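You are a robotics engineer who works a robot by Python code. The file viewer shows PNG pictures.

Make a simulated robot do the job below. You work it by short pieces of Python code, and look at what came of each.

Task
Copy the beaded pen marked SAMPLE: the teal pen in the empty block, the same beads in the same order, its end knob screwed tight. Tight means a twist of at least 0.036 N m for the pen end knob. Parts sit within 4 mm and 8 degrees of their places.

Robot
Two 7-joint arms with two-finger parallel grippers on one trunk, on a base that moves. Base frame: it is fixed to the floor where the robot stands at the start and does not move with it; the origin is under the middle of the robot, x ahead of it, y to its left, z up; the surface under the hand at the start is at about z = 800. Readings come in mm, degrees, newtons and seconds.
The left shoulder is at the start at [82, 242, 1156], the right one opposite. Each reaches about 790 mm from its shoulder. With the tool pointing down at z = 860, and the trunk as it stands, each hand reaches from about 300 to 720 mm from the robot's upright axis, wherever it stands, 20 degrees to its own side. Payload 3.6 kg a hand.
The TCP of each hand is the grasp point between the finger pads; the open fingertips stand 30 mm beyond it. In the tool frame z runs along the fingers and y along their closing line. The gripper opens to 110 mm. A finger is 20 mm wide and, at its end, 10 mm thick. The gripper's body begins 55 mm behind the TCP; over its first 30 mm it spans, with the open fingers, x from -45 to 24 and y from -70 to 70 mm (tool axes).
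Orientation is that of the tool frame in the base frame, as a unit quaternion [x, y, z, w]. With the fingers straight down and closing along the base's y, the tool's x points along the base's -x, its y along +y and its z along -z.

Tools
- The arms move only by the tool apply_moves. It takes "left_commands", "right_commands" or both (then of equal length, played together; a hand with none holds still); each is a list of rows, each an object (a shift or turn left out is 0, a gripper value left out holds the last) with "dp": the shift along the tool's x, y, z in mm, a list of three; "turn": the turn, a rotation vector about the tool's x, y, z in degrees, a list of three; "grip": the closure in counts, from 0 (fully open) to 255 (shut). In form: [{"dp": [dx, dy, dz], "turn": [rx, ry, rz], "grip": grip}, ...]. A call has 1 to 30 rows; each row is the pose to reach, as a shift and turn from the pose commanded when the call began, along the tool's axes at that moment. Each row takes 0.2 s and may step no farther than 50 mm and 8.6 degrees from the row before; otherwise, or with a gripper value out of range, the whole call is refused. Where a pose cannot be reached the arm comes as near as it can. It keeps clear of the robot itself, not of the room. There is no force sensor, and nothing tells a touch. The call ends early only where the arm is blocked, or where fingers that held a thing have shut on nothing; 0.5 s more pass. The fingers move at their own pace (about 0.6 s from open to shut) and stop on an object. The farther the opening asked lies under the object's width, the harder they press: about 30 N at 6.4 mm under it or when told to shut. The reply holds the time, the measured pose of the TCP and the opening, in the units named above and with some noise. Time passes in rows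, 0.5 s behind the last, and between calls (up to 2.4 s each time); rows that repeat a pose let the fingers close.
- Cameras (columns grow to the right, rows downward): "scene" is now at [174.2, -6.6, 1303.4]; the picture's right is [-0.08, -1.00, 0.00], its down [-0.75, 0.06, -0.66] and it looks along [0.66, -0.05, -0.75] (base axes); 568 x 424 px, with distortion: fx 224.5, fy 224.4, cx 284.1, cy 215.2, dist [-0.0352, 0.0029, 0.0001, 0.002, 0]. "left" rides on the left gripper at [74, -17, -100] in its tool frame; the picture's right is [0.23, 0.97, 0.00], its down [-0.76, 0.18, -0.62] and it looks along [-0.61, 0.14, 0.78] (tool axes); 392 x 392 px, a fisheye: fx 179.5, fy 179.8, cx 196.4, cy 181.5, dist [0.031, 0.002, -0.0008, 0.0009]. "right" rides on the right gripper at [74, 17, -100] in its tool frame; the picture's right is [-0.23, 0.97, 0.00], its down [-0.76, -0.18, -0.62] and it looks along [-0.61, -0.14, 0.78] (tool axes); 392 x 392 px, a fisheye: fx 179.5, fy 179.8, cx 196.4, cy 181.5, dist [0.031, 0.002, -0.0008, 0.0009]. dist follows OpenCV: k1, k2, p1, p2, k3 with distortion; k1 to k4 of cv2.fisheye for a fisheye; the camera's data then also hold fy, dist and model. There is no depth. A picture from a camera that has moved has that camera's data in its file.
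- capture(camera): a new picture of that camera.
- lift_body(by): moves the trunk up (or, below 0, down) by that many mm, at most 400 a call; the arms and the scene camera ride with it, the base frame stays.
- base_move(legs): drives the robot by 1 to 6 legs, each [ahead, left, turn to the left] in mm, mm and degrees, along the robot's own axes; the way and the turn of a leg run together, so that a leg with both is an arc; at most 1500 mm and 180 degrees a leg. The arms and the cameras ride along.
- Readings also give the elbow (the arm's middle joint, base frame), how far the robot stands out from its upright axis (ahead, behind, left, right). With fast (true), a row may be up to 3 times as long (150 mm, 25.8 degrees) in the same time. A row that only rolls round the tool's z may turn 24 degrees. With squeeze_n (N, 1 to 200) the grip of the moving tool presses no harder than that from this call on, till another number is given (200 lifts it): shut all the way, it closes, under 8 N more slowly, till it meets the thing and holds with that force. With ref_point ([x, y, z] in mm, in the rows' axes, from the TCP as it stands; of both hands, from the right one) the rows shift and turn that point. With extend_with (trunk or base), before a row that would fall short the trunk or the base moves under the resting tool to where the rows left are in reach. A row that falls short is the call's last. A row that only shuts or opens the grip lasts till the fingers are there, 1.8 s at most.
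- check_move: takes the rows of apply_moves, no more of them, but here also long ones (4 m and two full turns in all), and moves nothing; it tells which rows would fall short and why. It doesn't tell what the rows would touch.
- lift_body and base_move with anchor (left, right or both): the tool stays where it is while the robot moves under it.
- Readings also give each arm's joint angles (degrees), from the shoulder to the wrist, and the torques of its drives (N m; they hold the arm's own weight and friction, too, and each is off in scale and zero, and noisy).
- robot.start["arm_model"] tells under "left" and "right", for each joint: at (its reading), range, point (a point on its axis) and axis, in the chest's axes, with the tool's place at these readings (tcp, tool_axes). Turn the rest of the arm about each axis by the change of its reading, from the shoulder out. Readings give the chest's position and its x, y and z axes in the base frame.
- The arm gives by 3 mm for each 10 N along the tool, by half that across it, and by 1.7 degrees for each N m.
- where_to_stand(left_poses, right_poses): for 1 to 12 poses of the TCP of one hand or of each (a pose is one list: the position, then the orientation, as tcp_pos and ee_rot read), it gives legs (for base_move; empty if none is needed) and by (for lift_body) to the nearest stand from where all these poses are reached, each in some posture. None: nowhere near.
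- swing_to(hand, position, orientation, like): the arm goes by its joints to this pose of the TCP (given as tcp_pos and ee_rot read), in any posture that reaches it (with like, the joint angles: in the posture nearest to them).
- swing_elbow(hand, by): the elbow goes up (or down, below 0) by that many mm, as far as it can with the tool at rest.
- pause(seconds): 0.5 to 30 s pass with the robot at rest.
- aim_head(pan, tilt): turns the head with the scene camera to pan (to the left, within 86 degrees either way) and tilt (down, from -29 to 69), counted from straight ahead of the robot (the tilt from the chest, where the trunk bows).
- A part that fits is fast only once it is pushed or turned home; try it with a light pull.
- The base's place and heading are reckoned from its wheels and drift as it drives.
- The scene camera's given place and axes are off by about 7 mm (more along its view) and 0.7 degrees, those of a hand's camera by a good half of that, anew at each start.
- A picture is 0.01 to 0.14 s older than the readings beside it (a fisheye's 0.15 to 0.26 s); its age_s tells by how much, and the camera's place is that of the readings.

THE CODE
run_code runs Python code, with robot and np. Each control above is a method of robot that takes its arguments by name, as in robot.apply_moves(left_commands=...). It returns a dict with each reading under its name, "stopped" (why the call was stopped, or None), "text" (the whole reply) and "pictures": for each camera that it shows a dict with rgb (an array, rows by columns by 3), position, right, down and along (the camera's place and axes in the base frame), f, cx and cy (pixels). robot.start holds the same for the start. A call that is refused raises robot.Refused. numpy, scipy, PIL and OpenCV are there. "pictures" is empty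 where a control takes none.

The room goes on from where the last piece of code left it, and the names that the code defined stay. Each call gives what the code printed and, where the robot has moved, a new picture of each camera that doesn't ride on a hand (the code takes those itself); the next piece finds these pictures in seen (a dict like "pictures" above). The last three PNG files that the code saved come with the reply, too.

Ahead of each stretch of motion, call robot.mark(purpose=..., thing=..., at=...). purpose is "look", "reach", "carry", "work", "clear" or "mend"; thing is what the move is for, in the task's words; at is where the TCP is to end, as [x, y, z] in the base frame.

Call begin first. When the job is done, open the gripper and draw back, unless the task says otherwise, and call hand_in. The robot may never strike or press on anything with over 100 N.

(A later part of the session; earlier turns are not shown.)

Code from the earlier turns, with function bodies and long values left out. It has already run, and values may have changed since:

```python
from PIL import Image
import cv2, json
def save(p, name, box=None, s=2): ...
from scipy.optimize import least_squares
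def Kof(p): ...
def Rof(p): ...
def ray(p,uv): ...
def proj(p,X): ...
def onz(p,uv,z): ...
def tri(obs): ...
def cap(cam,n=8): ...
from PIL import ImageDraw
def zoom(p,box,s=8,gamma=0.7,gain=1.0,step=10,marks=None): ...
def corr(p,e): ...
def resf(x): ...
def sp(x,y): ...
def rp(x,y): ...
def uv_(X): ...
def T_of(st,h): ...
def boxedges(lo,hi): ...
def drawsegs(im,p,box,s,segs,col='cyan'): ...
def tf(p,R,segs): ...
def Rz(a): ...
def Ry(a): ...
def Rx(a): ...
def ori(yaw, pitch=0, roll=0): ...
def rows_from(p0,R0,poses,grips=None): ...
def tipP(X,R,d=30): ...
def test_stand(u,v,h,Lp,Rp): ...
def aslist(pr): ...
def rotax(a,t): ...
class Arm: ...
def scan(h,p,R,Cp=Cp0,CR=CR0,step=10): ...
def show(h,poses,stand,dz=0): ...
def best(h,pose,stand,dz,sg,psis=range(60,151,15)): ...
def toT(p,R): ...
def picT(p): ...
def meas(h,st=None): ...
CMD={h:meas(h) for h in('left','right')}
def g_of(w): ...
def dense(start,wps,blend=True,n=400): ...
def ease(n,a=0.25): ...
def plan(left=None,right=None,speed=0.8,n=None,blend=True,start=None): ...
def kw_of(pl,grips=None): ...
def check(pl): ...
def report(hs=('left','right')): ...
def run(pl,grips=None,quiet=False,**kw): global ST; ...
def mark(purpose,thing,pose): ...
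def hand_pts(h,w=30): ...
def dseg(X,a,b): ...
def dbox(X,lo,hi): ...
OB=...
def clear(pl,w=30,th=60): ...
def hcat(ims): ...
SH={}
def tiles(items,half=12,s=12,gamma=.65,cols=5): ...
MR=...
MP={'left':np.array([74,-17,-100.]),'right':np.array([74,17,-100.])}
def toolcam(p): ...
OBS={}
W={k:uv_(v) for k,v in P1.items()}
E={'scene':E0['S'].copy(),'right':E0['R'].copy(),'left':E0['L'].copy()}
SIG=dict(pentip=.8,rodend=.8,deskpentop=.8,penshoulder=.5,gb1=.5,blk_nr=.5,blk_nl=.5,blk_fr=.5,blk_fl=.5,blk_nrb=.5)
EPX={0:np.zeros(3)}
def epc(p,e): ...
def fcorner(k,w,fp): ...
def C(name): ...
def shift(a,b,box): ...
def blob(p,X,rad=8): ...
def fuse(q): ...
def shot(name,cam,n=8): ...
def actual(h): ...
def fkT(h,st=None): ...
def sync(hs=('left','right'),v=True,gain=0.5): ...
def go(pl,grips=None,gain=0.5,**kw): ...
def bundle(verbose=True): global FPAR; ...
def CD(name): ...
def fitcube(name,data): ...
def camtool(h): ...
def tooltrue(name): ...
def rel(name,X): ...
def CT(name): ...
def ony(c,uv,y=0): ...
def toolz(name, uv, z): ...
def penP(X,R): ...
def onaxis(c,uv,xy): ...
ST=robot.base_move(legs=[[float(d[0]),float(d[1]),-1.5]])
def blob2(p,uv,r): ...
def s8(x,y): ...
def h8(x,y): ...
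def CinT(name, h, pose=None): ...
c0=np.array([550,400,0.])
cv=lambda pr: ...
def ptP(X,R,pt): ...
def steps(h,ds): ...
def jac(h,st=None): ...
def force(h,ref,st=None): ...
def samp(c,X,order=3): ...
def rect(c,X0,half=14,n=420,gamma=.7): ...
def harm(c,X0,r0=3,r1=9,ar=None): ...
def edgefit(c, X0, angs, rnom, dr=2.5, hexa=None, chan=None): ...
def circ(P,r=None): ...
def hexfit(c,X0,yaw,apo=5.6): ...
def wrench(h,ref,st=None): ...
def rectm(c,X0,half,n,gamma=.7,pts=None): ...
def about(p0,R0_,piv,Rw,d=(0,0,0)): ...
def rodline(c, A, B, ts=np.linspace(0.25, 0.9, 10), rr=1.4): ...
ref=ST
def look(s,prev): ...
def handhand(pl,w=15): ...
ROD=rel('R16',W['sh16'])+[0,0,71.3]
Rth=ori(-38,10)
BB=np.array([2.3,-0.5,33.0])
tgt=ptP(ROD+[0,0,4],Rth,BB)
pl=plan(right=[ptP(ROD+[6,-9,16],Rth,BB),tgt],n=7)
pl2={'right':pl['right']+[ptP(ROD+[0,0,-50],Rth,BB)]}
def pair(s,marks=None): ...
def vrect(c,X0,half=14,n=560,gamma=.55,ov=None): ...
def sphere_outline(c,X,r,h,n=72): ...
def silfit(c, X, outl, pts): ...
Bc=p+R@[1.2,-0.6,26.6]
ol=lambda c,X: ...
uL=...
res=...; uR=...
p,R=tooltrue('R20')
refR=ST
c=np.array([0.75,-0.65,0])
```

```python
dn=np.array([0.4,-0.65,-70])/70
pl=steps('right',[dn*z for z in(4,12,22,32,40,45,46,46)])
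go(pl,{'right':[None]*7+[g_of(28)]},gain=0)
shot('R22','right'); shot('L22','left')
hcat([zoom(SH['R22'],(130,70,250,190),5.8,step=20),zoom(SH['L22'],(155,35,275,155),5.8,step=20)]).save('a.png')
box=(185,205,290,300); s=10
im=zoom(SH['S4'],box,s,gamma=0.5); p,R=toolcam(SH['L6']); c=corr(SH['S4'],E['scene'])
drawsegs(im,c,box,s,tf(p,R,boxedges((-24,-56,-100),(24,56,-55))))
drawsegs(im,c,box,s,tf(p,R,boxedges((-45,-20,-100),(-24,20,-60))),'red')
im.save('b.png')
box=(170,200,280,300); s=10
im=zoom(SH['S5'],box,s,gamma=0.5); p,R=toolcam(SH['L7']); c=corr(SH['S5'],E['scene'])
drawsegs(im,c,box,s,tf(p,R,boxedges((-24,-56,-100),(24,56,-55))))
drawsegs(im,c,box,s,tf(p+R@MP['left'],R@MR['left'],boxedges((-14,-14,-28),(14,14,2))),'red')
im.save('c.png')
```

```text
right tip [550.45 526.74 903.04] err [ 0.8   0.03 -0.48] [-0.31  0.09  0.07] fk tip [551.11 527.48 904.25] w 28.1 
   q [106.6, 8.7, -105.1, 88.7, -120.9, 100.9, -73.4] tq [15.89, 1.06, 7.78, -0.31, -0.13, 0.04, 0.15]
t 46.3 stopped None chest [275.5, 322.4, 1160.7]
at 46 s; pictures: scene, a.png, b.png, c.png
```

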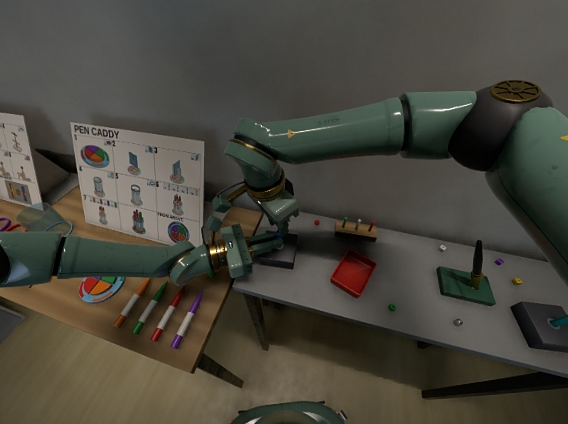

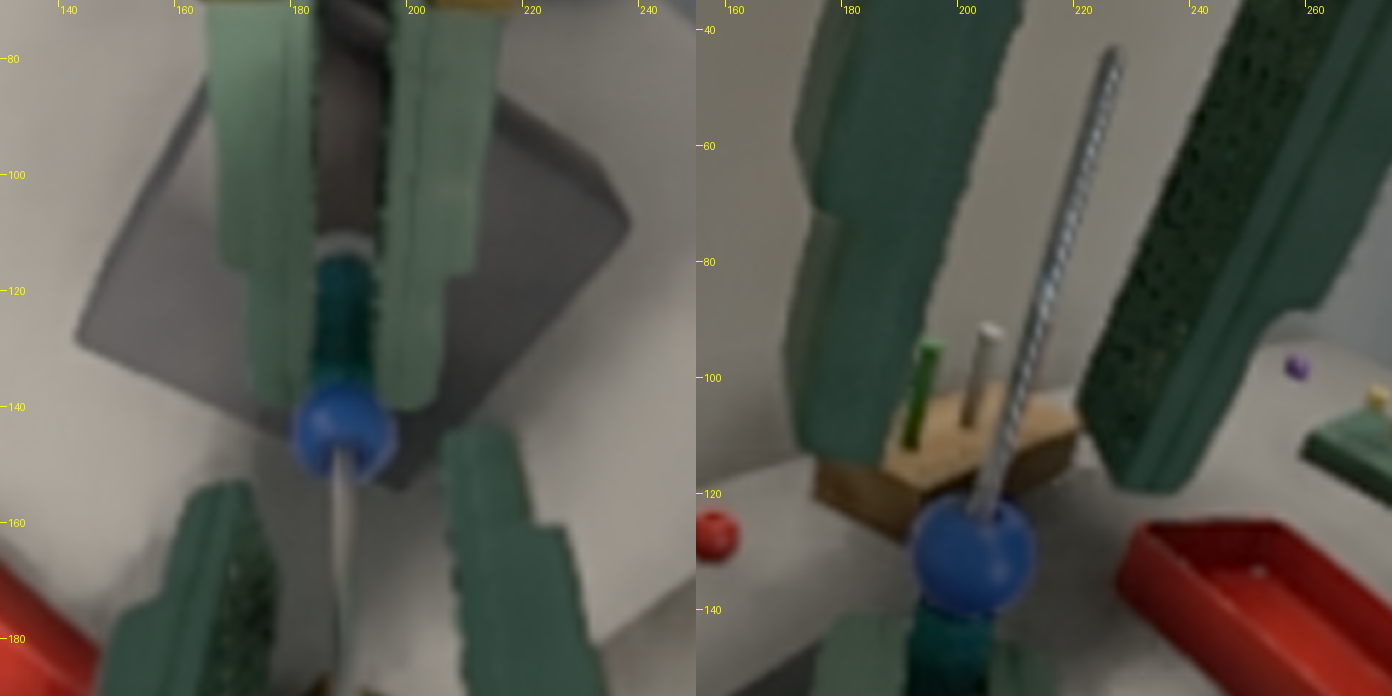

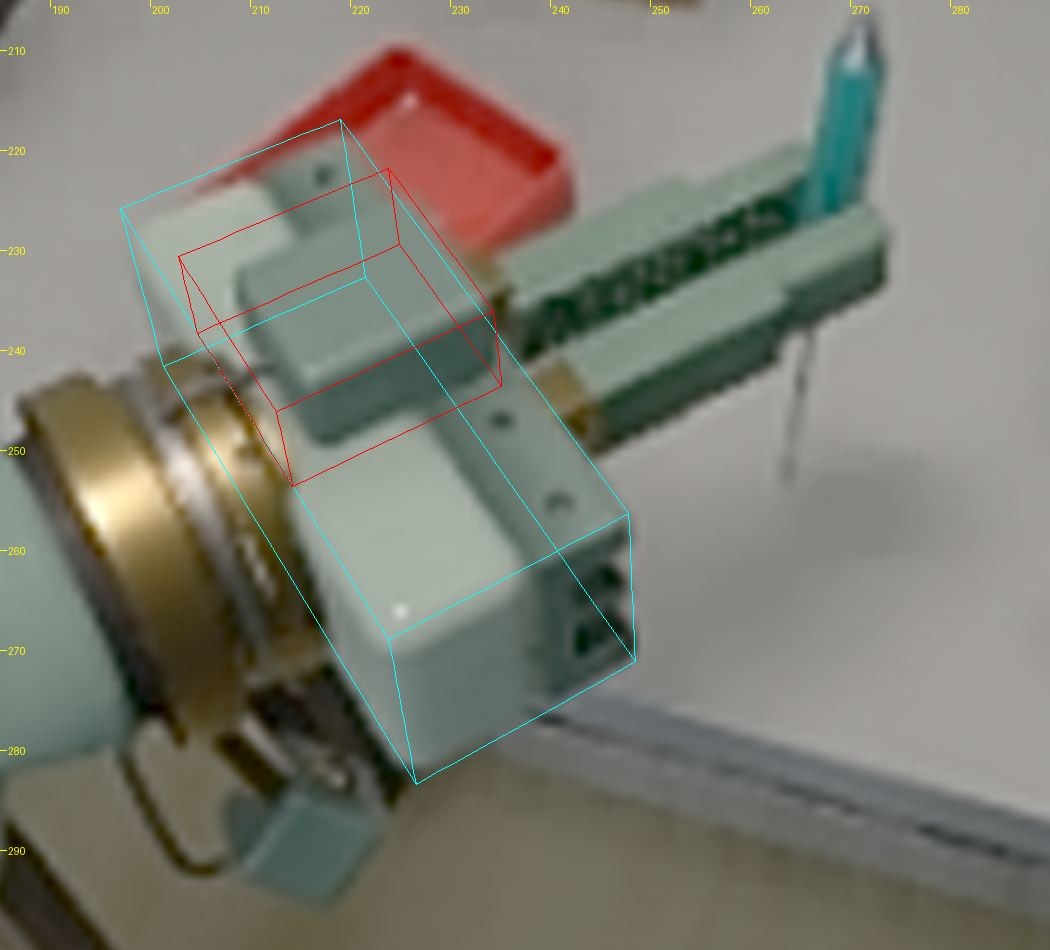

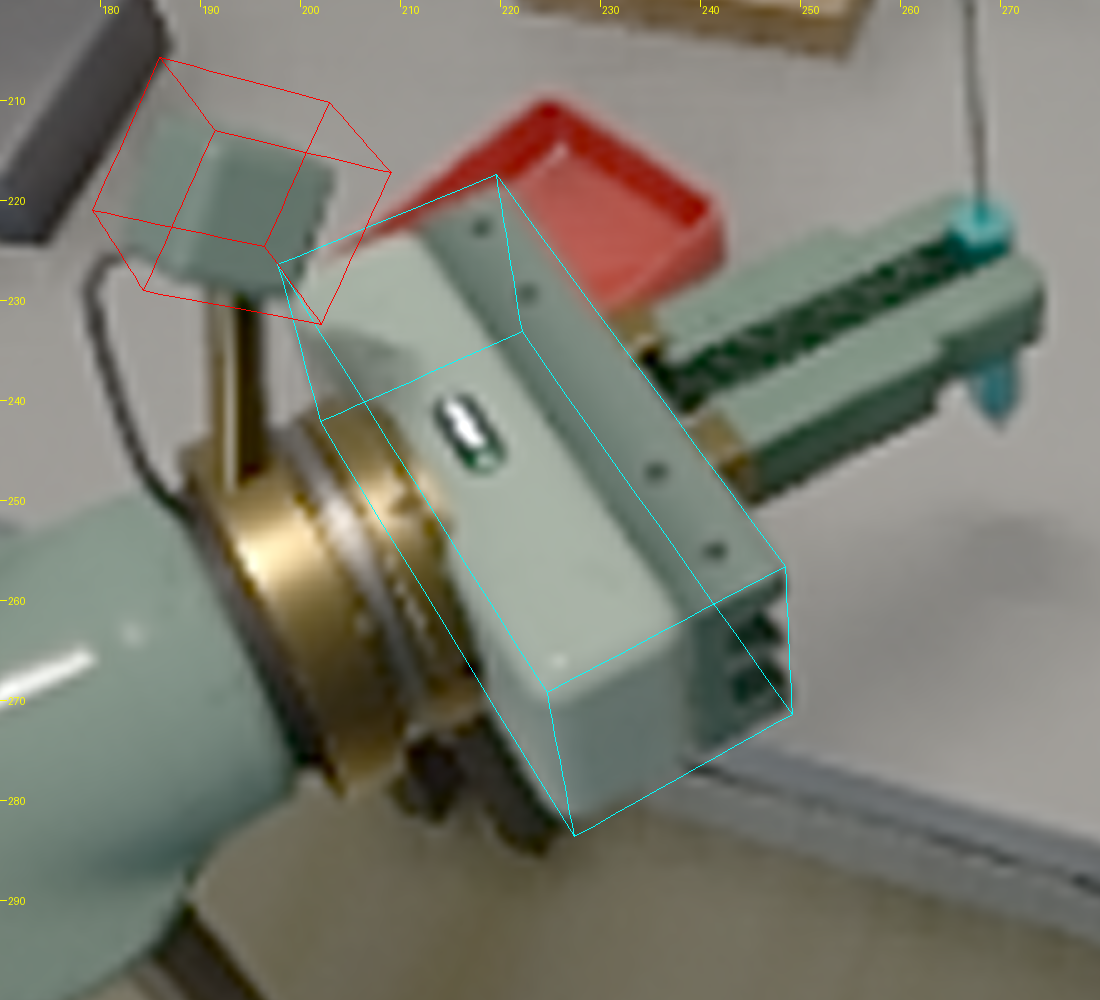

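```python
def hand_pts(h,w=30):
    sg=1 if h=='right' else -1; P=[]
    def box(lo,hi,st=5):
        g=[np.linspace(a,b,max(2,int((b-a)/st)+1)) for a,b in zip(lo,hi)]; X=np.stack(np.meshgrid(*g),-1).reshape(-1,3)
        return X[np.any((X==lo)|(X==hi),1)]
    P.append(box((-24,-56,-100),(24,56,-55))); P.append(box((-45,-14,-92),(-24,14,-56)))
    for s_ in(1,-1):
        P.append(box((-10,w/2,10),(10,w/2+11,30),5)*[1,s_,1]); P.append(box((-15,w/2,-55),(15,w/2+16,10))*[1,s_,1])
    P.append(box((-12,-12,-25),(12,12,0),4)@MR[h].T+MP[h])
    for d in((0,5,0),(0,-5,0),(0,0,5)): P.append(np.linspace([37,8*sg,-123],[74,17*sg,-110],10)+d)
    P.append(np.array([[82,19*sg,-122],[80,19*sg,-132],[72,17*sg,-140],[60,14*sg,-142],[48,11*sg,-138]]))
    for z in range(-225,-99,6):
        a=np.linspace(0,2*np.pi,32,endpoint=False); r=39 if z>-160 else 46
        P.append(np.c_[r*np.cos(a),r*np.sin(a),np.full(32,z)])
    return np.concatenate(P)
# desk pen axis from several views
dp0=tri([(CD('R1'),(266.5,46.8)),(CD('R5'),(230.5,66.5)),(CD('L1'),(53.5,56.5)),(CD('L6'),(186.3,71.5))]); print(dp0,W['deskpentop'])
A_,B_=dp0[0],W['deskpentop']; ax=(B_-A_)/np.linalg.norm(B_-A_); A0=A_-48*ax
def ddesk(X):
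    t=np.clip((X-A0)@ax,0,np.linalg.norm(B_-A0)+1); return np.linalg.norm(X-A0-t[:,None]*ax,axis=1)-np.interp(t,[0,48,52,130,165],[8,9,6.5,6,3.5])
OB['deskpen']=ddesk
Hh=hand_pts('right',26); out=[]
for yaw in range(-60,61,5):
  for pitch in range(4,45,2):
    for roll in(-9,-6,-3,0,3,6,9):
      for ox in(0,-3):
        R=ori(yaw,pitch,roll); X=Hh@R.T; p=W['white']-R@[ox+min(6,pitch*0.2),0,25.5]; X=X+p; X[:,2]+=801.5-X[:,2].min()
        d=(705-X[:,0].max(),ddesk(X).min(),OB['deskbase'](X).min()); out.append((min(d),yaw,pitch,roll,ox,np.round(d,1)))
out.sort(key=lambda t:-t[0])
for o in out[:10]: print(o)
print()
for o in [o for o in out if o[3]==0][:14]: print(o)
# wall by plane sweep
from scipy.ndimage import gaussian_filter as gf
vv,zz=np.meshgrid(np.arange(40,330,2.),np.arange(830,930,2.))
for a,b in(('R1','R5'),('R2','R5'),('R1','R2'),('R5','L7')):
    sc=[]
    for u in range(695,741,5):
        X=np.stack([np.full(vv.shape,u),vv,zz],-1); I=[np.log(samp(CD(k),X,1).mean(-1)+1) for k in(a,b)]; I=[np.clip(gf(i,1)-gf(i,5),-.01,.01) for i in I]; sc.append(np.corrcoef(I[0].ravel(),I[1].ravel())[0,1])
    print(a,b,np.array(sc))
```

```text
(array([568.12,  85.25, 863.51]), [array([ 0.2, -0.2]), array([ 0.3, -0.5]), array([-0.3,  1.6]), array([-1.1, -0.7])]) [569.56 143.89 966.25]
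(np.float64(14.619346935267714), 20, 22, 9, -3, array([14.8, 14.6, 40.6]))
(np.float64(14.018882916547454), 25, 20, 3, -3, array([14. , 14.5, 38.1]))
(np.float64(13.69415675664317), 20, 22, 6, -3, array([16.3, 13.7, 39.8]))
(np.float64(13.32267878128216), 30, 20, -3, -3, array([14.7, 13.3, 35.7]))
(np.float64(13.300197028385645), 15, 24, 9, -3, array([17.1, 13.3, 41.4]))
(np.float64(13.009024576832417), 20, 24, 9, 0, array([13. , 13.9, 42.5]))
(np.float64(12.860910426821277), 20, 20, 6, -3, array([14. , 12.9, 40.4]))
(np.float64(12.570331339863628), 25, 22, 3, 0, array([12.6, 12.9, 40.1]))
(np.float64(12.387901747391242), 30, 18, -3, -3, array([12.9, 12.4, 36.1]))
(np.float64(12.379615306475298), 25, 22, 3, -3, array([15.1, 12.4, 37.7]))

(np.float64(12.213505379657136), 30, 20, 0, -3, array([12.2, 12.7, 36. ]))
(np.float64(11.665472959506133), 30, 22, 0, 0, array([11.7, 12.7, 37.7]))
(np.float64(11.656204556994705), 25, 22, 0, -3, array([15.5, 11.7, 36.7]))
(np.float64(11.532917036617823), 25, 24, 0, -3, array([15.1, 11.5, 36.1]))
(np.float64(11.456650115552534), 25, 26, 0, 0, array([12.4, 11.5, 37.6]))
(np.float64(11.183451354623923), -25, 16, 0, -3, array([11.8, 11.2, 38.1]))
(np.float64(11.028035661497649), -15, 16, 0, -3, array([12.8, 11. , 41.5]))
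(np.float64(10.93213895233994), -20, 16, 0, -3, array([12.2, 10.9, 39.7]))
(np.float64(10.647020591744143), 25, 20, 0, -3, array([15.6, 10.6, 37.3]))
(np.float64(10.35557766036248), 25, 24, 0, 0, array([12.7, 10.4, 38.4]))
(np.float64(10.309125782801857), -50, 44, 0, -3, array([10.3, 10.6, 25.2]))
(np.float64(10.184045492204405), -50, 42, 0, -3, array([10.2, 10.7, 26.2]))
(np.float64(10.14639252985127), -15, 14, 0, -3, array([10.1, 10.1, 41.9]))
(np.float64(10.144218409839002), 30, 24, 0, 0, array([11.4, 10.1, 37.1]))
R1 R5 [0.48 0.44 0.4  0.4  0.41 0.39 0.32 0.23 0.22 0.24]
R2 R5 [0.43 0.42 0.38 0.39 0.43 0.39 0.32 0.23 0.23 0.21]
R1 R2 [0.48 0.51 0.48 0.47 0.46 0.44 0.38 0.26 0.21 0.19]
R5 L7 [0.42 0.43 0.46 0.51 0.57 0.6  0.58 0.38 0.22 0.16]
at 46 s; pictures: none, as the robot has not moved
```

```python
for yaw in(-45,-39,-33,-27,-20,-10,6,25,35,51):
    row=[]
    for pitch in(8,10,12,14,16,19,22):
        R=ori(yaw,pitch); X=Hh@R.T+W['white']-R@[0,0,25.5]; X[:,2]+=801.5-X[:,2].min(); dd=ddesk(X)
        row.append('%5.1f/%4.1f(%4d)'%(705-X[:,0].max(),dd.min(),Hh[np.argmin(dd)][2]))
    print(yaw,' '.join(row))
vv,zz=np.meshgrid(np.arange(-60,330,2.),np.arange(880,1000,2.))
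us=np.arange(700,745,4); print(us)
for a,b in(('R5','L7'),('R1','L7'),('R2','L7'),('R5','R8'),('R5','R16'),('L7','R16'),('L7','L6'),('L7','L1'),('R5','S0'),('R16','S0')):
    sc=[]
    for u in us:
        X=np.stack([np.full(vv.shape,u),vv,zz],-1); I=[np.log(samp(CD(k),X,1).mean(-1)+1) for k in(a,b)]; I=[gf(i,1.2)-gf(i,5) for i in I]
        m=gf(((np.abs(I[0])>.02)|(np.abs(I[1])>.02)).astype(float),3)<0.02
        sc.append(np.corrcoef(I[0][m],I[1][m])[0,1])
    print(a,b,np.array(sc),m.mean().round(2))
```

```text
-45 -11.8/27.8( -80)  -9.7/24.5( -90)  -7.6/20.8(-100)  -5.6/17.0(-100)  -3.5/13.3(-100)  -0.4/ 8.7(-100)   2.7/ 6.2(-100)
-39  -8.3/31.0( -70)  -6.0/27.9( -75)  -3.8/24.4( -85)  -1.5/20.6( -95)   0.8/16.4(-100)   4.2/ 9.6(-165)   7.6/ 4.5(-100)
-33  -4.3/35.0( -60)  -1.9/30.4(-165)   0.6/24.5(-165)   3.0/18.9(-165)   5.5/14.0(-165)   9.2/ 6.4(-165)  12.8/ 2.4(-159)
-27   0.1/26.5(-127)   2.7/28.8(-123)   5.3/23.3(-165)   7.9/17.5(-165)  10.5/12.1(-165)  14.4/ 4.7(-165)  16.1/-1.6(-159)
-20   0.7/15.2(-127)   3.6/17.5(-123)   6.5/18.7(-142)   9.4/16.6(-165)  12.4/10.8(-165)  16.9/ 5.0(-165)  18.2/-3.7(-153)
-10   1.6/-0.5(-127)   4.6/ 1.9(-120)   7.6/ 4.3(-117)  10.7/ 2.4(-142)  13.8/ 3.2(-142)  18.5/ 2.8(-138)  21.8/-2.6(-147)
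6   2.2/-4.5( -95)   5.3/-5.1(-120)   8.3/-5.1(-100)  11.4/-4.8(-112)  14.6/-5.4(-114)  19.3/-4.9(-110)  23.3/-4.0(-118)
25   0.7/ 5.3( -92)   3.5/ 5.6( -92)   6.3/ 6.7( -95)   9.1/ 7.7( -95)  12.0/ 8.9( -97)  16.2/10.8( -99)  16.6/12.8(-102)
35  -5.7/20.3( -92)  -3.3/20.4( -92)  -0.9/20.6( -92)   1.5/18.2(-100)   3.9/14.7(-100)   7.5/ 9.7(-100)  11.1/ 4.8(-100)
51 -14.7/24.2(-100) -12.9/22.1( -95) -11.0/20.0( -95)  -9.2/18.1( -90)  -7.4/16.3( -90)  -4.6/13.8( -85)  -1.8/11.5( -80)
[700 704 708 712 716 720 724 728 732 736 740 744]
R5 L7 [0.04 0.16 0.28 0.38 0.45 0.49 0.49 0.44 0.38 0.32 0.27 0.23] 0.6
R1 L7 [-0.14 -0.14 -0.08  0.03  0.14  0.23  0.28  0.3   0.27  0.21  0.12  0.05] 0.58
R2 L7 [-0.21 -0.12  0.04  0.22  0.38  0.43  0.4   0.32  0.14  0.07 -0.   -0.07] 0.48
R5 R8 [ 0.17 -0.11 -0.39 -0.51 -0.38 -0.1   0.19  0.26  0.4   0.19  0.08 -0.13] 0.01
R5 R16 [ 0.   -0.1  -0.2  -0.21 -0.11 -0.03 -0.01  0.02  0.1   0.15  0.29  0.14] 0.11
L7 R16 [-0.05 -0.06 -0.05  0.03  0.12  0.18  0.16  0.1   0.09  0.1   0.09 -0.04] 0.2
L7 L6 [0.51 0.48 0.47 0.45 0.42 0.4  0.37 0.35 0.33 0.31 0.29 0.27] 0.65
L7 L1 [0.58 0.6  0.6  0.59 0.57 0.56 0.56 0.54 0.53 0.51 0.48 0.37] 0.26
R5 S0 [0.56 0.58 0.59 0.57 0.54 0.51 0.48 0.45 0.41 0.37 0.33 0.28] 0.27
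R16 S0 [-0.02 -0.12 -0.27 -0.28 -0.15 -0.03  0.05  0.17  0.35  0.46  0.45  0.44] 0.09
at 46 s; pictures: none, as the robot has not moved
```

```python
OB['wall']=lambda X:715-X[:,0]
OB['rod']=lambda X:dseg(X,(548,526,880),(548,526.5,951))-1.5
def WP(X):
    e=EPX[2]; return Rz(-e[2])@(np.array(X,float)-c0-np.r_[e[:2],0])+c0
Rw=ori(-34,14); G=WP(W['white'])
wps=[tipP((556,522,965),Rth),tipP((645,200,950),Rw),tipP((661,122,875),Rw),tipP((G[0]-1,G[1]+1,826),Rw)]
pl=plan(right=wps,speed=0.7,blend=0.8); pl['right']+=[pl['right'][-1]]
clear(plan(right=wps,n=120,blend=0.8),28); handhand(pl,28); check(pl)
mark('reach','white bead',tipP((G[0],G[1],804),Rw))
go(pl,gain=0.3)
shot('R23','right'); shot('S23','scene'); shot('L23','left')
zoom(SH['R23'],(0,0,392,240),3.6,step=20).save('a.png'); 
u=proj(C('R23'),W['white']); hcat([zoom(SH['R23'],(u[0]-20,u[1]-20,u[0]+20,u[1]+20),16,step=5,marks=[u]),zoom(SH['S23'],(400,170,540,320),5,step=20)]).save('b.png')
```

```text
right 120 clear {'rod': (11.1, 2), 'wall': (13.5, 119), 'deskpen': (22.6, 91), 'deskbase': (41.8, 119)}
hand-hand 31.6 0
every row is in reach
right tip [667.57 115.31 827.89] err [-0.32 -0.09  1.89] [-0.1   0.03  0.02] fk tip [669.04 114.89 829.21] w 28.1 
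   q [109.0, 72.6, -122.6, 106.4, -132.1, 78.9, -107.8] tq [11.02, -1.3, 7.59, 0.78, -0.24, -0.02, 0.13]
t 50.8 stopped None chest [275.3, 322.2, 1160.8]
at 51 s; pictures: scene, a.png, b.png
```

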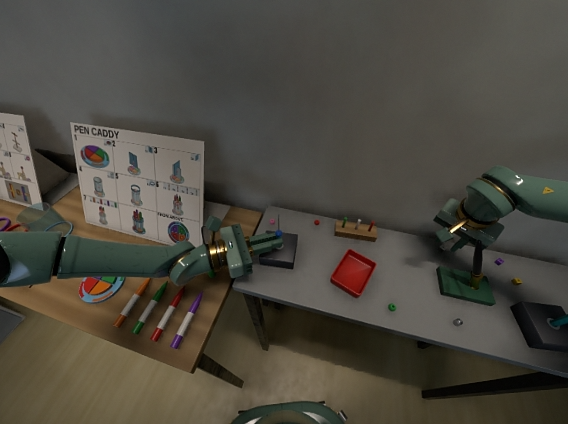

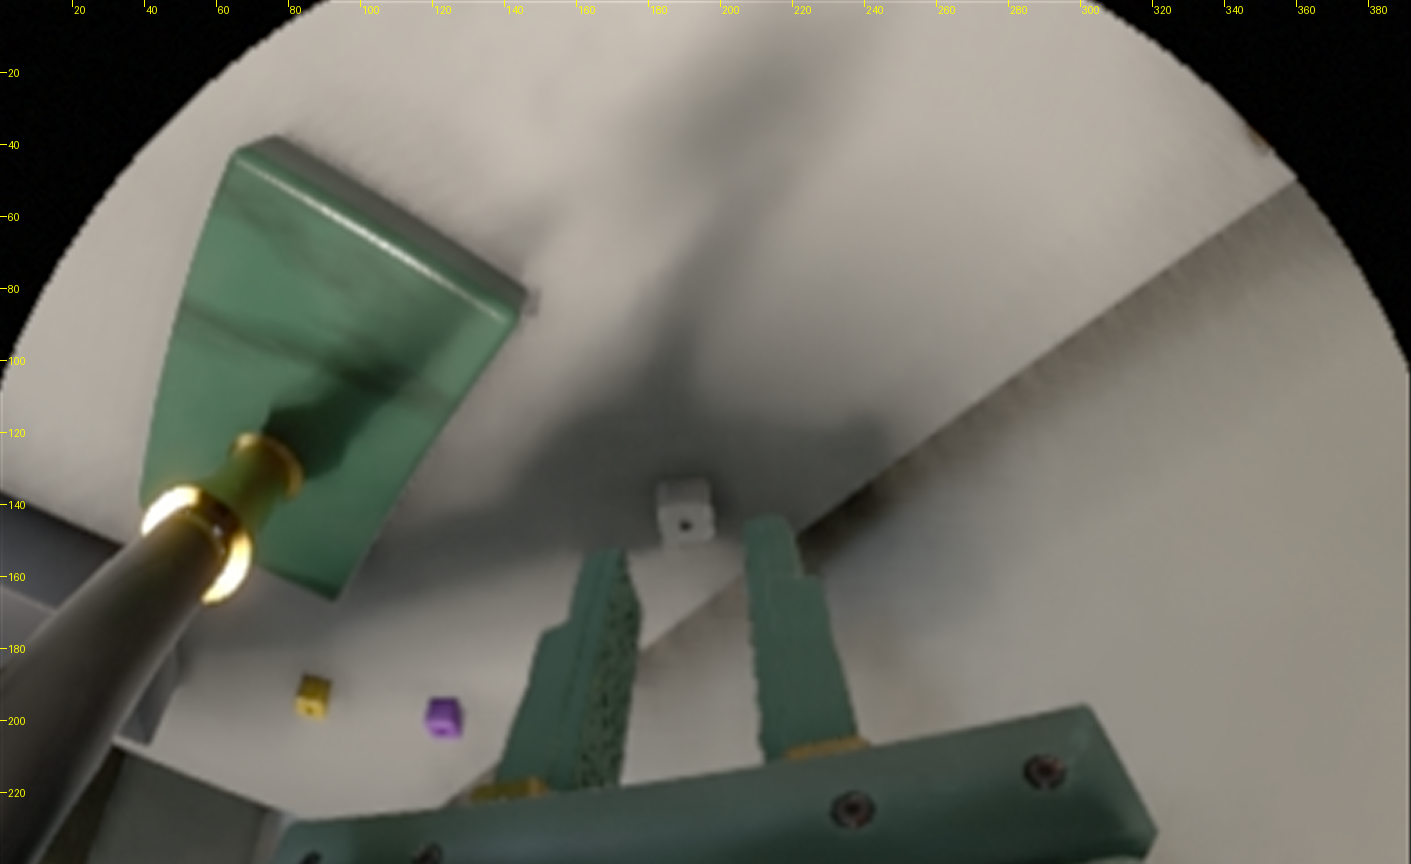

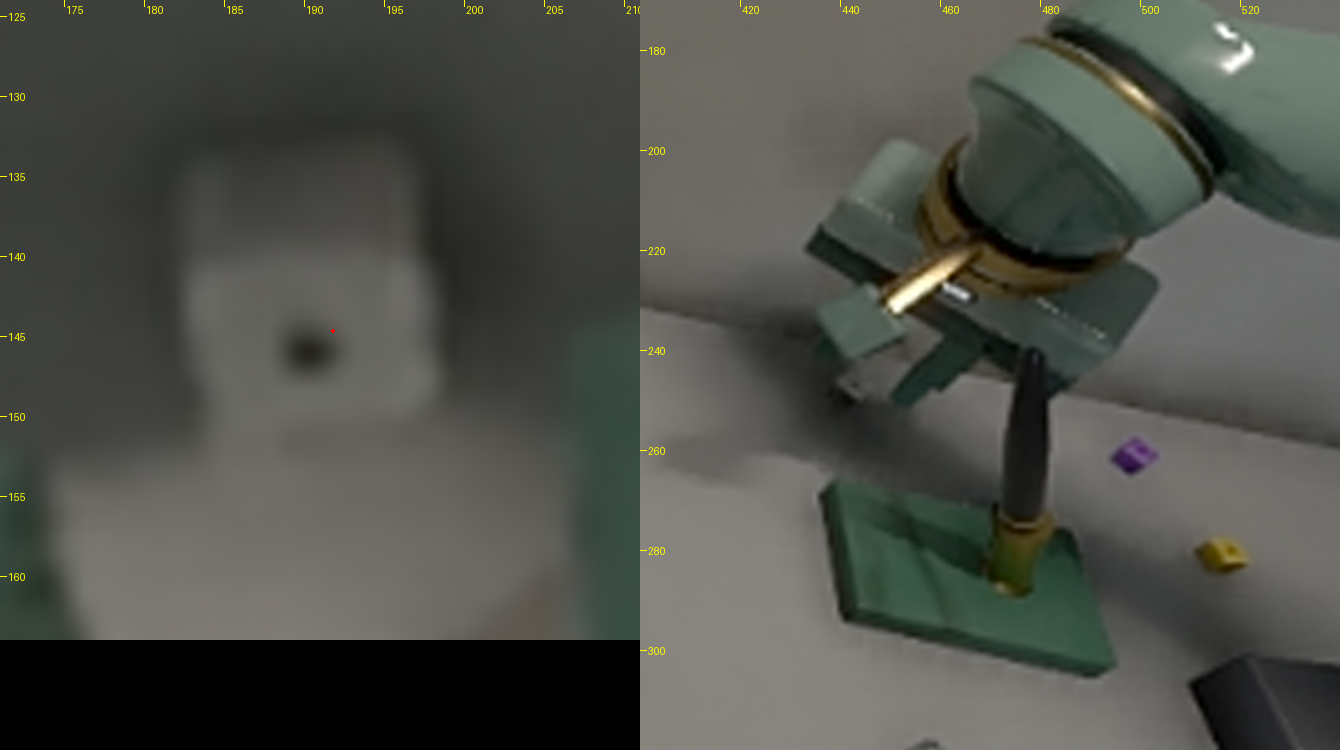

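```python
def CP(name): return corr(SH[name],E[SH[name]['cam']])
def tocmd(name,X):
    p,R=toolcam(SH[name]); pc,Rc_=SH[name]['cmd']; return pc+Rc_@R.T@(X-p)
c=CP('R23'); X=onz(c,(190.2,145.9),814.2); print(X,WP(W['white']),onz(c,(182.2,134),801.2),onz(c,(196.8,132.6),801.2))
for k in('yellow','purple'): print(k,blob(c,WP(W[k]),10)-proj(c,WP(W[k])))
G=X+Rz(-34)@[0.5,0,0]; G[2]=804.8; G=tocmd('R23',G); G[2]=804.0; print(G)
Rw=ori(-37,14); tgt=tipP(G,Rw)
pl=plan(right=[tgt],n=4); pl['right']+=[tgt]*2; clear(pl,26)
refR=ST
go(pl,{'right':[g_of(25)]*5+[255]},gain=0,squeeze_n=10); print(force('right',refR))
shot('R24','right'); shot('S24','scene')
hcat([zoom(SH['R24'],(166,130,216,180),14,step=5,gamma=.5),zoom(SH['S24'],(400,170,540,320),5,step=20)]).save('b.png')
```

```text
[665.36 115.85 814.2 ] [668.89 114.4  808.51] [657.25 113.95 801.2 ] [666.65 124.24 801.2 ]
yellow [-1.06 -1.84]
purple [-1.72 -1.02]
[666.01 115.66 804.  ]
right 6 clear {'wall': (13.1, 3), 'deskpen': (17.9, 3), 'deskbase': (32.6, 5)}
right tip [665.8  116.   805.04] err [-0.21  0.35  1.04] [-0.08 -0.2  -0.11] fk tip [667.75 116.07 806.24] w 12.8 
   q [105.0, 70.8, -122.4, 104.8, -133.1, 75.9, -101.7] tq [10.27, -0.27, 6.72, 0.8, -0.1, 0.05, 0.12]
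t 53.2 stopped None chest [275.3, 322.3, 1160.8]
[-0.32 -0.52 -2.09]
at 53 s; pictures: scene, b.png
```

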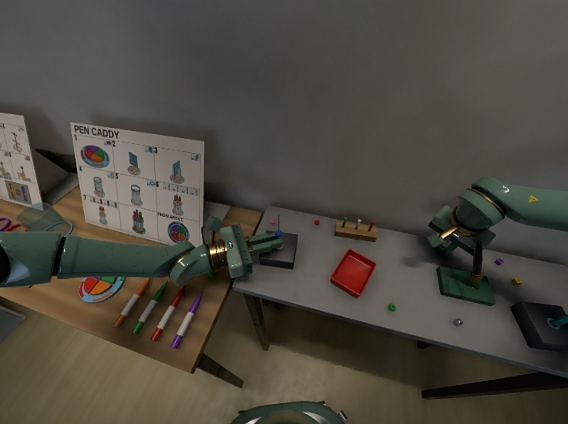

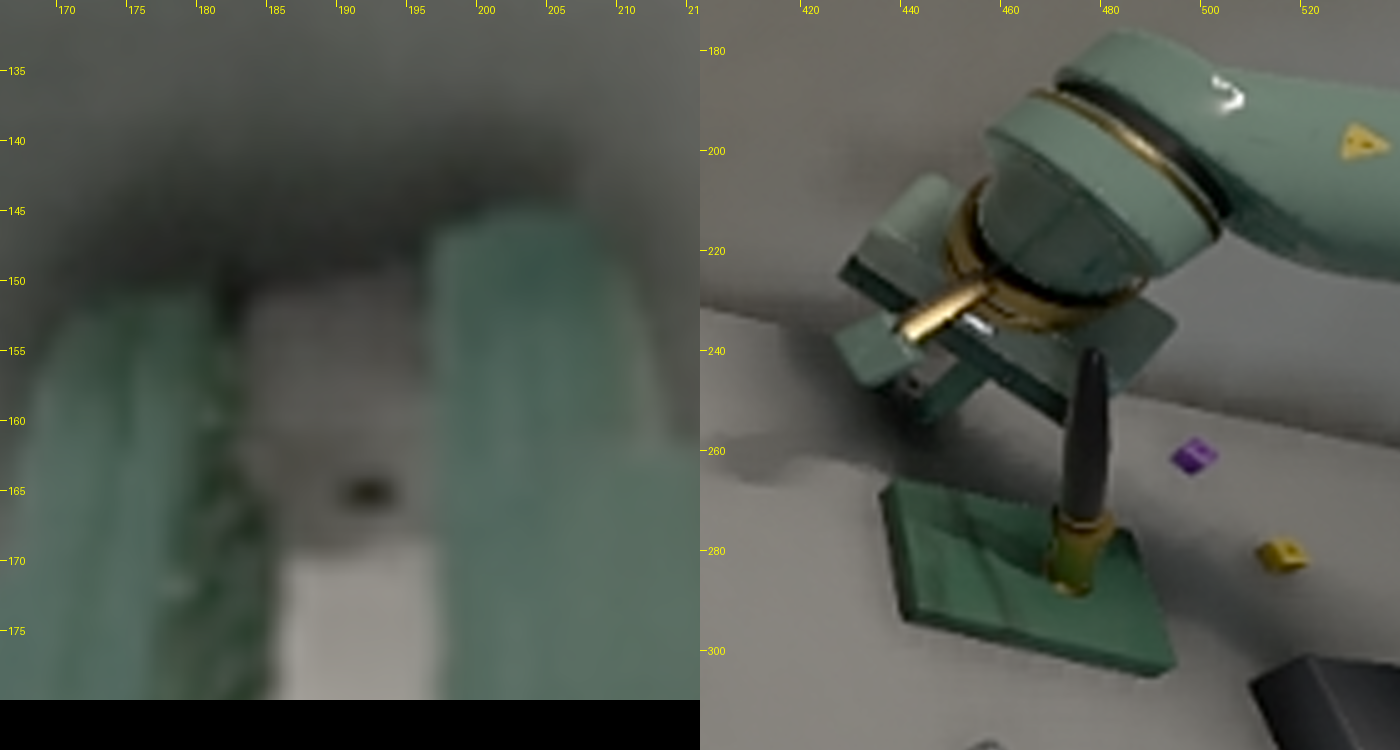

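```python
p,R=SH['R21']['cmd']; RODC=p+R@[1.98,-0.75,33.73]+[0,0,5.4]; print(RODC)
top=toolz('R24',(192.2,165.2),814.6); Rth=ori(-38,14); BB=top+Rth.T@[0,0,-13]; print(top,BB)
tgt=ptP(RODC+[0,0,14],Rth,BB)
wps=[tipP((663,122,880),Rw),tipP((645,200,960),Rw),ptP(RODC+[10,-35,32],Rth,BB),tgt]
pl=plan(right=wps,speed=0.7,blend=0.8); pl['right']+=[tgt]
clear(plan(right=wps,n=120,blend=0.8),13); handhand(pl,13); check(pl)
mark('carry','white bead onto the pen',ptP(RODC+[0,0,-45],Rth,BB))
go(pl,gain=0)
shot('R25','right'); shot('L25','left')
hcat([zoom(SH['R25'],(166,125,216,175),14,step=5,gamma=.55),zoom(SH['L25'],(208,0,258,50),14,step=5,gamma=.55)]).save('a.png')
hcat([zoom(SH['R25'],(100,30,290,220),3.7,step=20),zoom(SH['L25'],(120,0,310,190),3.7,step=20)]).save('b.png')
```

```text
[547.9  527.35 950.91]
[-1.49 -0.   20.51] [ 1.66 -0.   33.13]
right 120 clear {'wall': (13.1, 0), 'deskpen': (18.0, 0), 'deskbase': (36.5, 0), 'rod': (16.3, 119)}
hand-hand 87.8 19
every row is in reach
right tip [549.76 526.82 968.73] err [ 1.19 -0.01  0.38] [-0.25 -0.03  0.14] fk tip [548.01 527.24 968.68] w 12.8 
   q [114.9, 7.3, -103.5, 89.3, -119.3, 108.9, -76.9] tq [15.36, 0.78, 7.6, -1.36, -0.24, -0.05, 0.16]
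t 57.6 stopped None chest [273.7, 323.7, 1158.6]
at 58 s; pictures: scene, a.png, b.png
```

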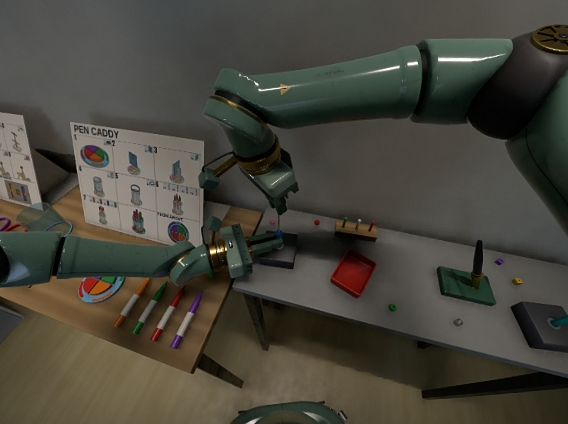

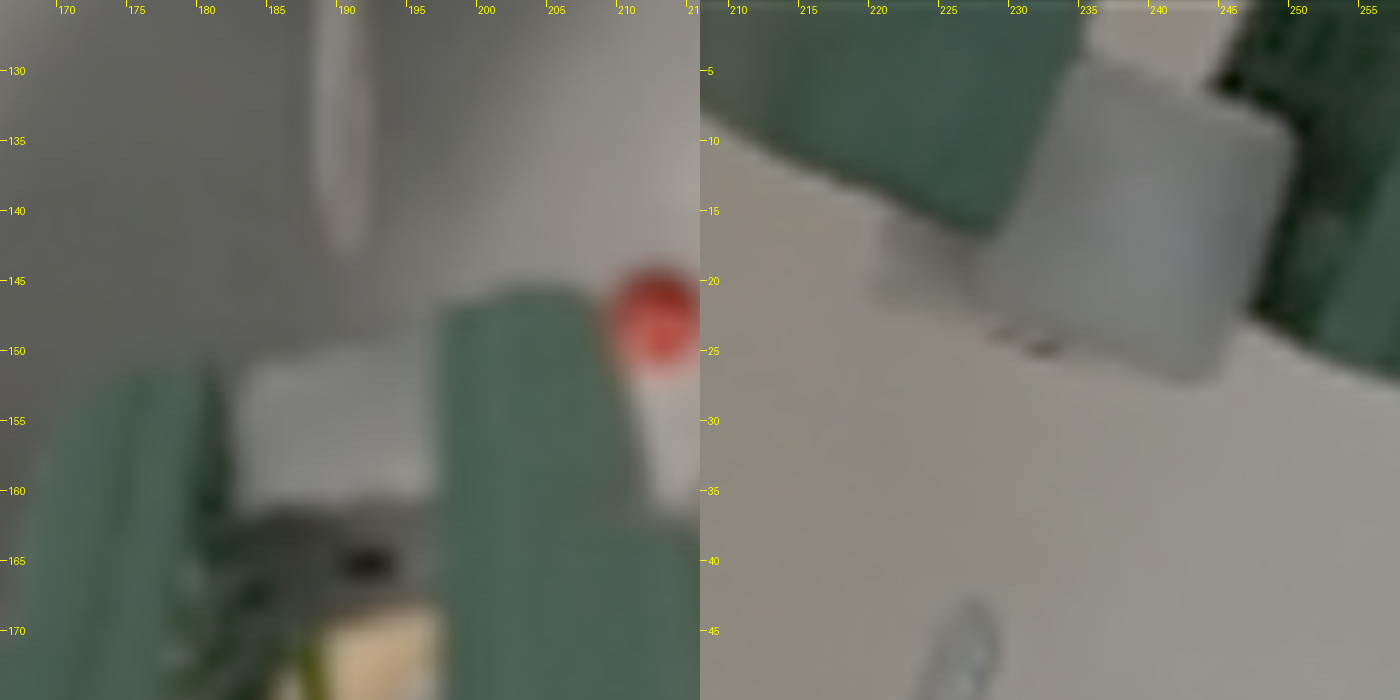

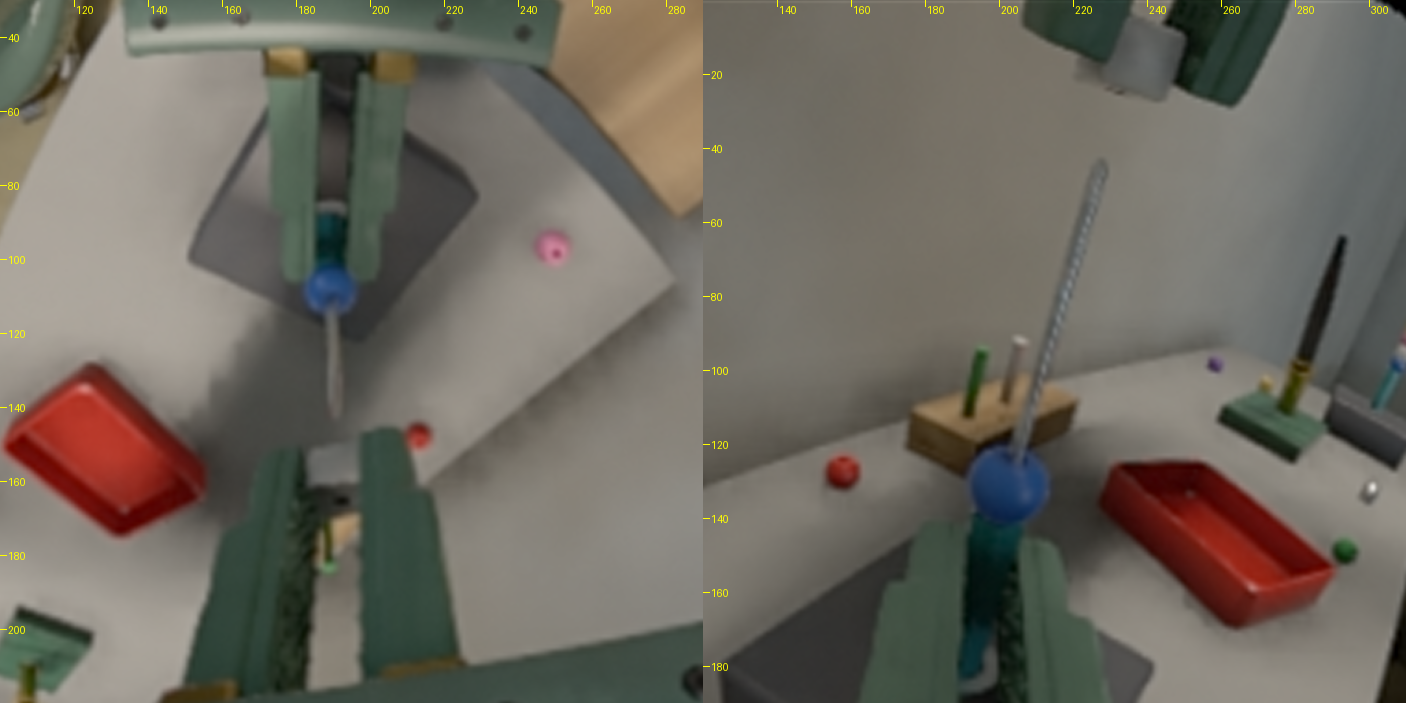

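```python
def stereo(s,rodR,rodL=(227.2,44.6)):
    cR,cL=CP('R'+s),CP('L'+s); T,res=tri([(cR,rodR),(cL,rodL)])
    # shift both cameras so that their rays meet in T
    for c,uv in((cR,rodR),(cL,rodL)):
        d=ray(c,uv); v=T-c['position']; c['position']=c['position']+v-d*(v@d)
    print('rod',T,res,'dist from left cam',np.linalg.norm(T-cL['position']),'known',np.linalg.norm(np.array([87.3,-.15,16.6])-camtool('left')[0]))
    return cR,cL,T
cR,cL,T=stereo('25',(190.6,141.8))
B=onaxis(cL,(231.4,24.0),T); print('bottom by L',B-T)
print('top hole by R',onz(cR,(192.2,165.2),B[2]+13)-T)
f=Rz(-38)@[1,0,0.]
print('front bottom edge',(onz(cR,(190,149.7),B[2])-T)@f,'front top edge',(onz(cR,(190,161.1),B[2]+13)-T)@f,'back top edge',(onz(cR,(192,168.9),B[2]+13)-T)@f)
hcat([vrect(cL,T+[0,0,14],18,640),rectm(cR,np.r_[T[:2],B[2]+13],16,640,.5)]).save('a.png')
```

```text
rod [546.77 528.29 950.36] [array([-0.7, -0.1]), array([-1. , -0.4])] dist from left cam 119.28622681321762 known 121.26352687428556
bottom by L [ 0.95  0.54 13.09]
top hole by R [ 2.97 -2.67 26.09]
front bottom edge -2.110178604489268 front top edge -1.3493805330539494 back top edge 8.52171570996733
at 58 s; pictures: a.png
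```

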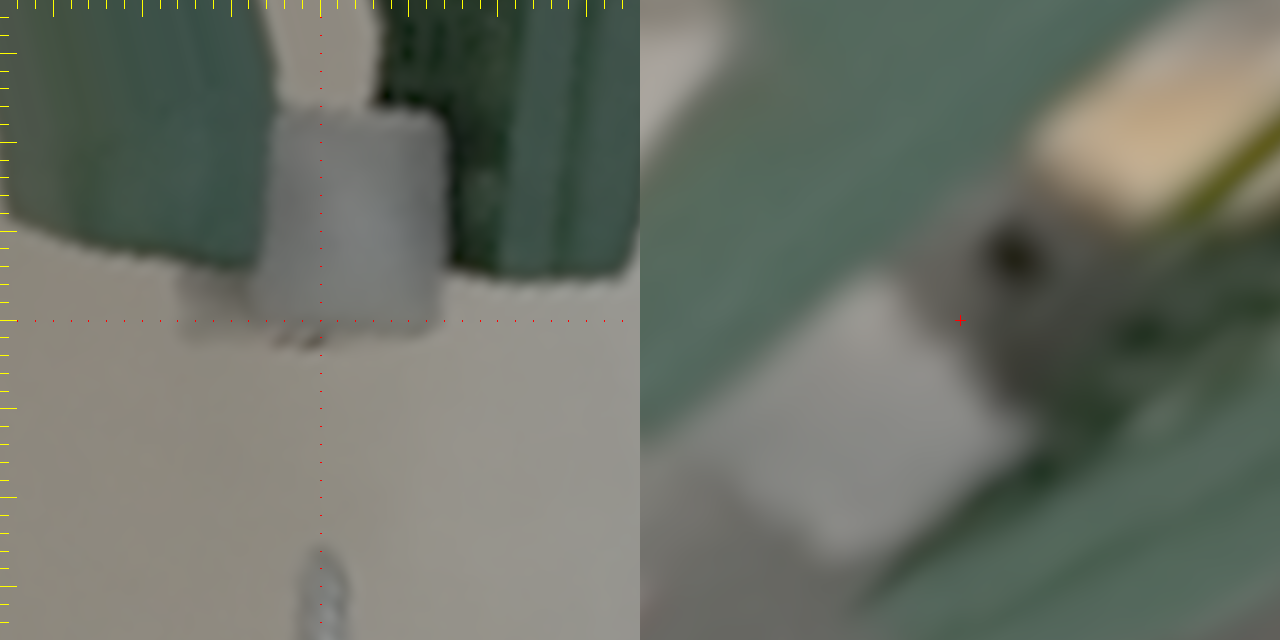

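```python
def dark(p,uv,r=3.5):
    a=p['frgb'].mean(2); yy,xx=np.mgrid[:a.shape[0],:a.shape[1]]; uv=np.array(uv,float)
    for it in range(4):
        d=np.hypot(xx-uv[0],yy-uv[1]); ring=(d>r)&(d<r+1.5); k=np.linalg.lstsq(np.c_[xx[ring],yy[ring],np.ones(ring.sum())],a[ring],rcond=None)[0]; m=d<r
        w=np.c_[xx[m],yy[m],np.ones(m.sum())]@k-a[m]; w=np.clip(w/w.max()-.25,0,.45); uv=np.array([(w*xx[m]).sum(),(w*yy[m]).sum()])/w.sum()
    return uv
def b37(x,y): return (100+x/3.7,30+y/3.7)
for i,(a,b) in enumerate(zip([(160,50),(243,46),(448,52),(528,63)],[(159,22),(243,16),(444,21),(523,33)])):
    OBS['R20']['scr%d'%i]=dark(SH['R20'],b37(*a)); OBS.setdefault('R25',{})['scr%d'%i]=dark(SH['R25'],b37(*b)); W['scr%d'%i]=onz(CD('R20'),b37(*a),892)
for i,a in enumerate([(302.8,236.8),(267,235.4),(138.4,218.5),(85.4,207.3)]):
    for s in('L20','L25'): OBS.setdefault(s,{})['scr%d'%i]=dark(SH[s],a,7.5)
OBS['R25'].update(pink=blob(C('R25'),W['pink'],9)); OBS['L25'].update({k:blob(C('L25'),W[k],9) for k in('pink','red','purple')})
W['bl']=W['sh20']+[0,0,6.5]
OBS['R25']['bl']=b37(330.5,290.5); OBS['L25']['bl']=(120+(1009-703)/3.7,485/3.7)
for i in range(4): SIG['scr%d'%i]=.4
tiles([(s+k,SH[s],v) for s in('R25','L25') for k,v in OBS[s].items()],half=12,s=10,cols=6).save('b.png')
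bundle(False)
p,R=tooltrue('L25'); T=p+R@[87.3,-.15,16.6]; print('T',T,'bl',W['bl'],'sh20',W['sh20'],[R.T@(W['scr%d'%i]-p) for i in range(4)])
cR,cL=CD('R25'),CD('L25'); print(proj(cR,T))
B=onaxis(cL,(231.4,24.0),T); print('bottom by L',B-T,'top hole by R',onz(cR,(192.2,165.2),B[2]+13)-T)
print('front bottom edge',(onz(cR,(190,149.7),B[2])-T)@f,'front top edge',(onz(cR,(190,161.1),B[2]+13)-T)@f,'back top edge',(onz(cR,(192,168.9),B[2]+13)-T)@f)
p,R=tooltrue('R25'); print(R.T@(onz(cR,(192.2,165.2),B[2]+13)-p))
def zc(p,box,s,marks=None):
    q=dict(p); x0,y0,x1,y1=box; a=p['frgb'][y0:y1,x0:x1]; lo,hi=np.percentile(a,[1,99]); q['frgb']=np.clip((p['frgb']-lo)/(hi-lo)*255,0,255); return zoom(q,box,s,gamma=1,step=5,marks=marks)
hcat([zc(SH['R25'],(183,133,197,149),30,[proj(cR,T)]),zc(SH['L25'],(219,39,235,55),30,[proj(cL,T)]),zc(SH['R9'],(312,41,328,57),30)]).save('a.png')
```

```text
cost 71.64419205464023 dof 294
{'scene': array([ 0.52, -6.9 ,  9.28,  0.21,  0.66,  0.39]), 'right': array([ 4.87, -1.3 , -6.53, -0.  , -0.26, -0.22]), 'left': array([ 1.28,  1.74, -2.53, -0.24, -0.32, -0.03])} [-0.56  1.02 -0.19] {0: array([0., 0., 0.]), 1: array([-0.69,  0.27,  0.08]), 2: array([-0.24, -1.31, -0.08])}
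sd {'scene': array([1.15, 1.81, 1.01, 0.17, 0.11, 0.1 ]), 'right': array([0.26, 0.36, 0.55, 0.1 , 0.08, 0.08]), 'left': array([0.23, 0.32, 0.51, 0.08, 0.07, 0.07])}
[('S0', 'rodend', array([-0.54,  0.84])), ('R1', 'f_mm', array([0.1 , 1.12])), ('S8', 'deskpentop', array([-0.13, -0.79]))]
T [547.71 525.42 950.02] bl [547.62 524.7  886.08] sh20 [547.71 524.97 879.55] [array([ 23.29,  46.23, -64.07]), array([ 23.06,  25.52, -63.86]), array([ 23.55, -25.05, -64.42]), array([ 23.51, -45.59, -64.55])]
[190.94 141.79]
bottom by L [ 1.    0.56 13.55] top hole by R [ 2.54 -2.61 26.55]
front bottom edge -2.5515491484200616 front top edge -1.7571866120906108 back top edge 8.169897027039971
[-3.22 -0.52 23.18]
at 58 s; pictures: b.png, a.png
```

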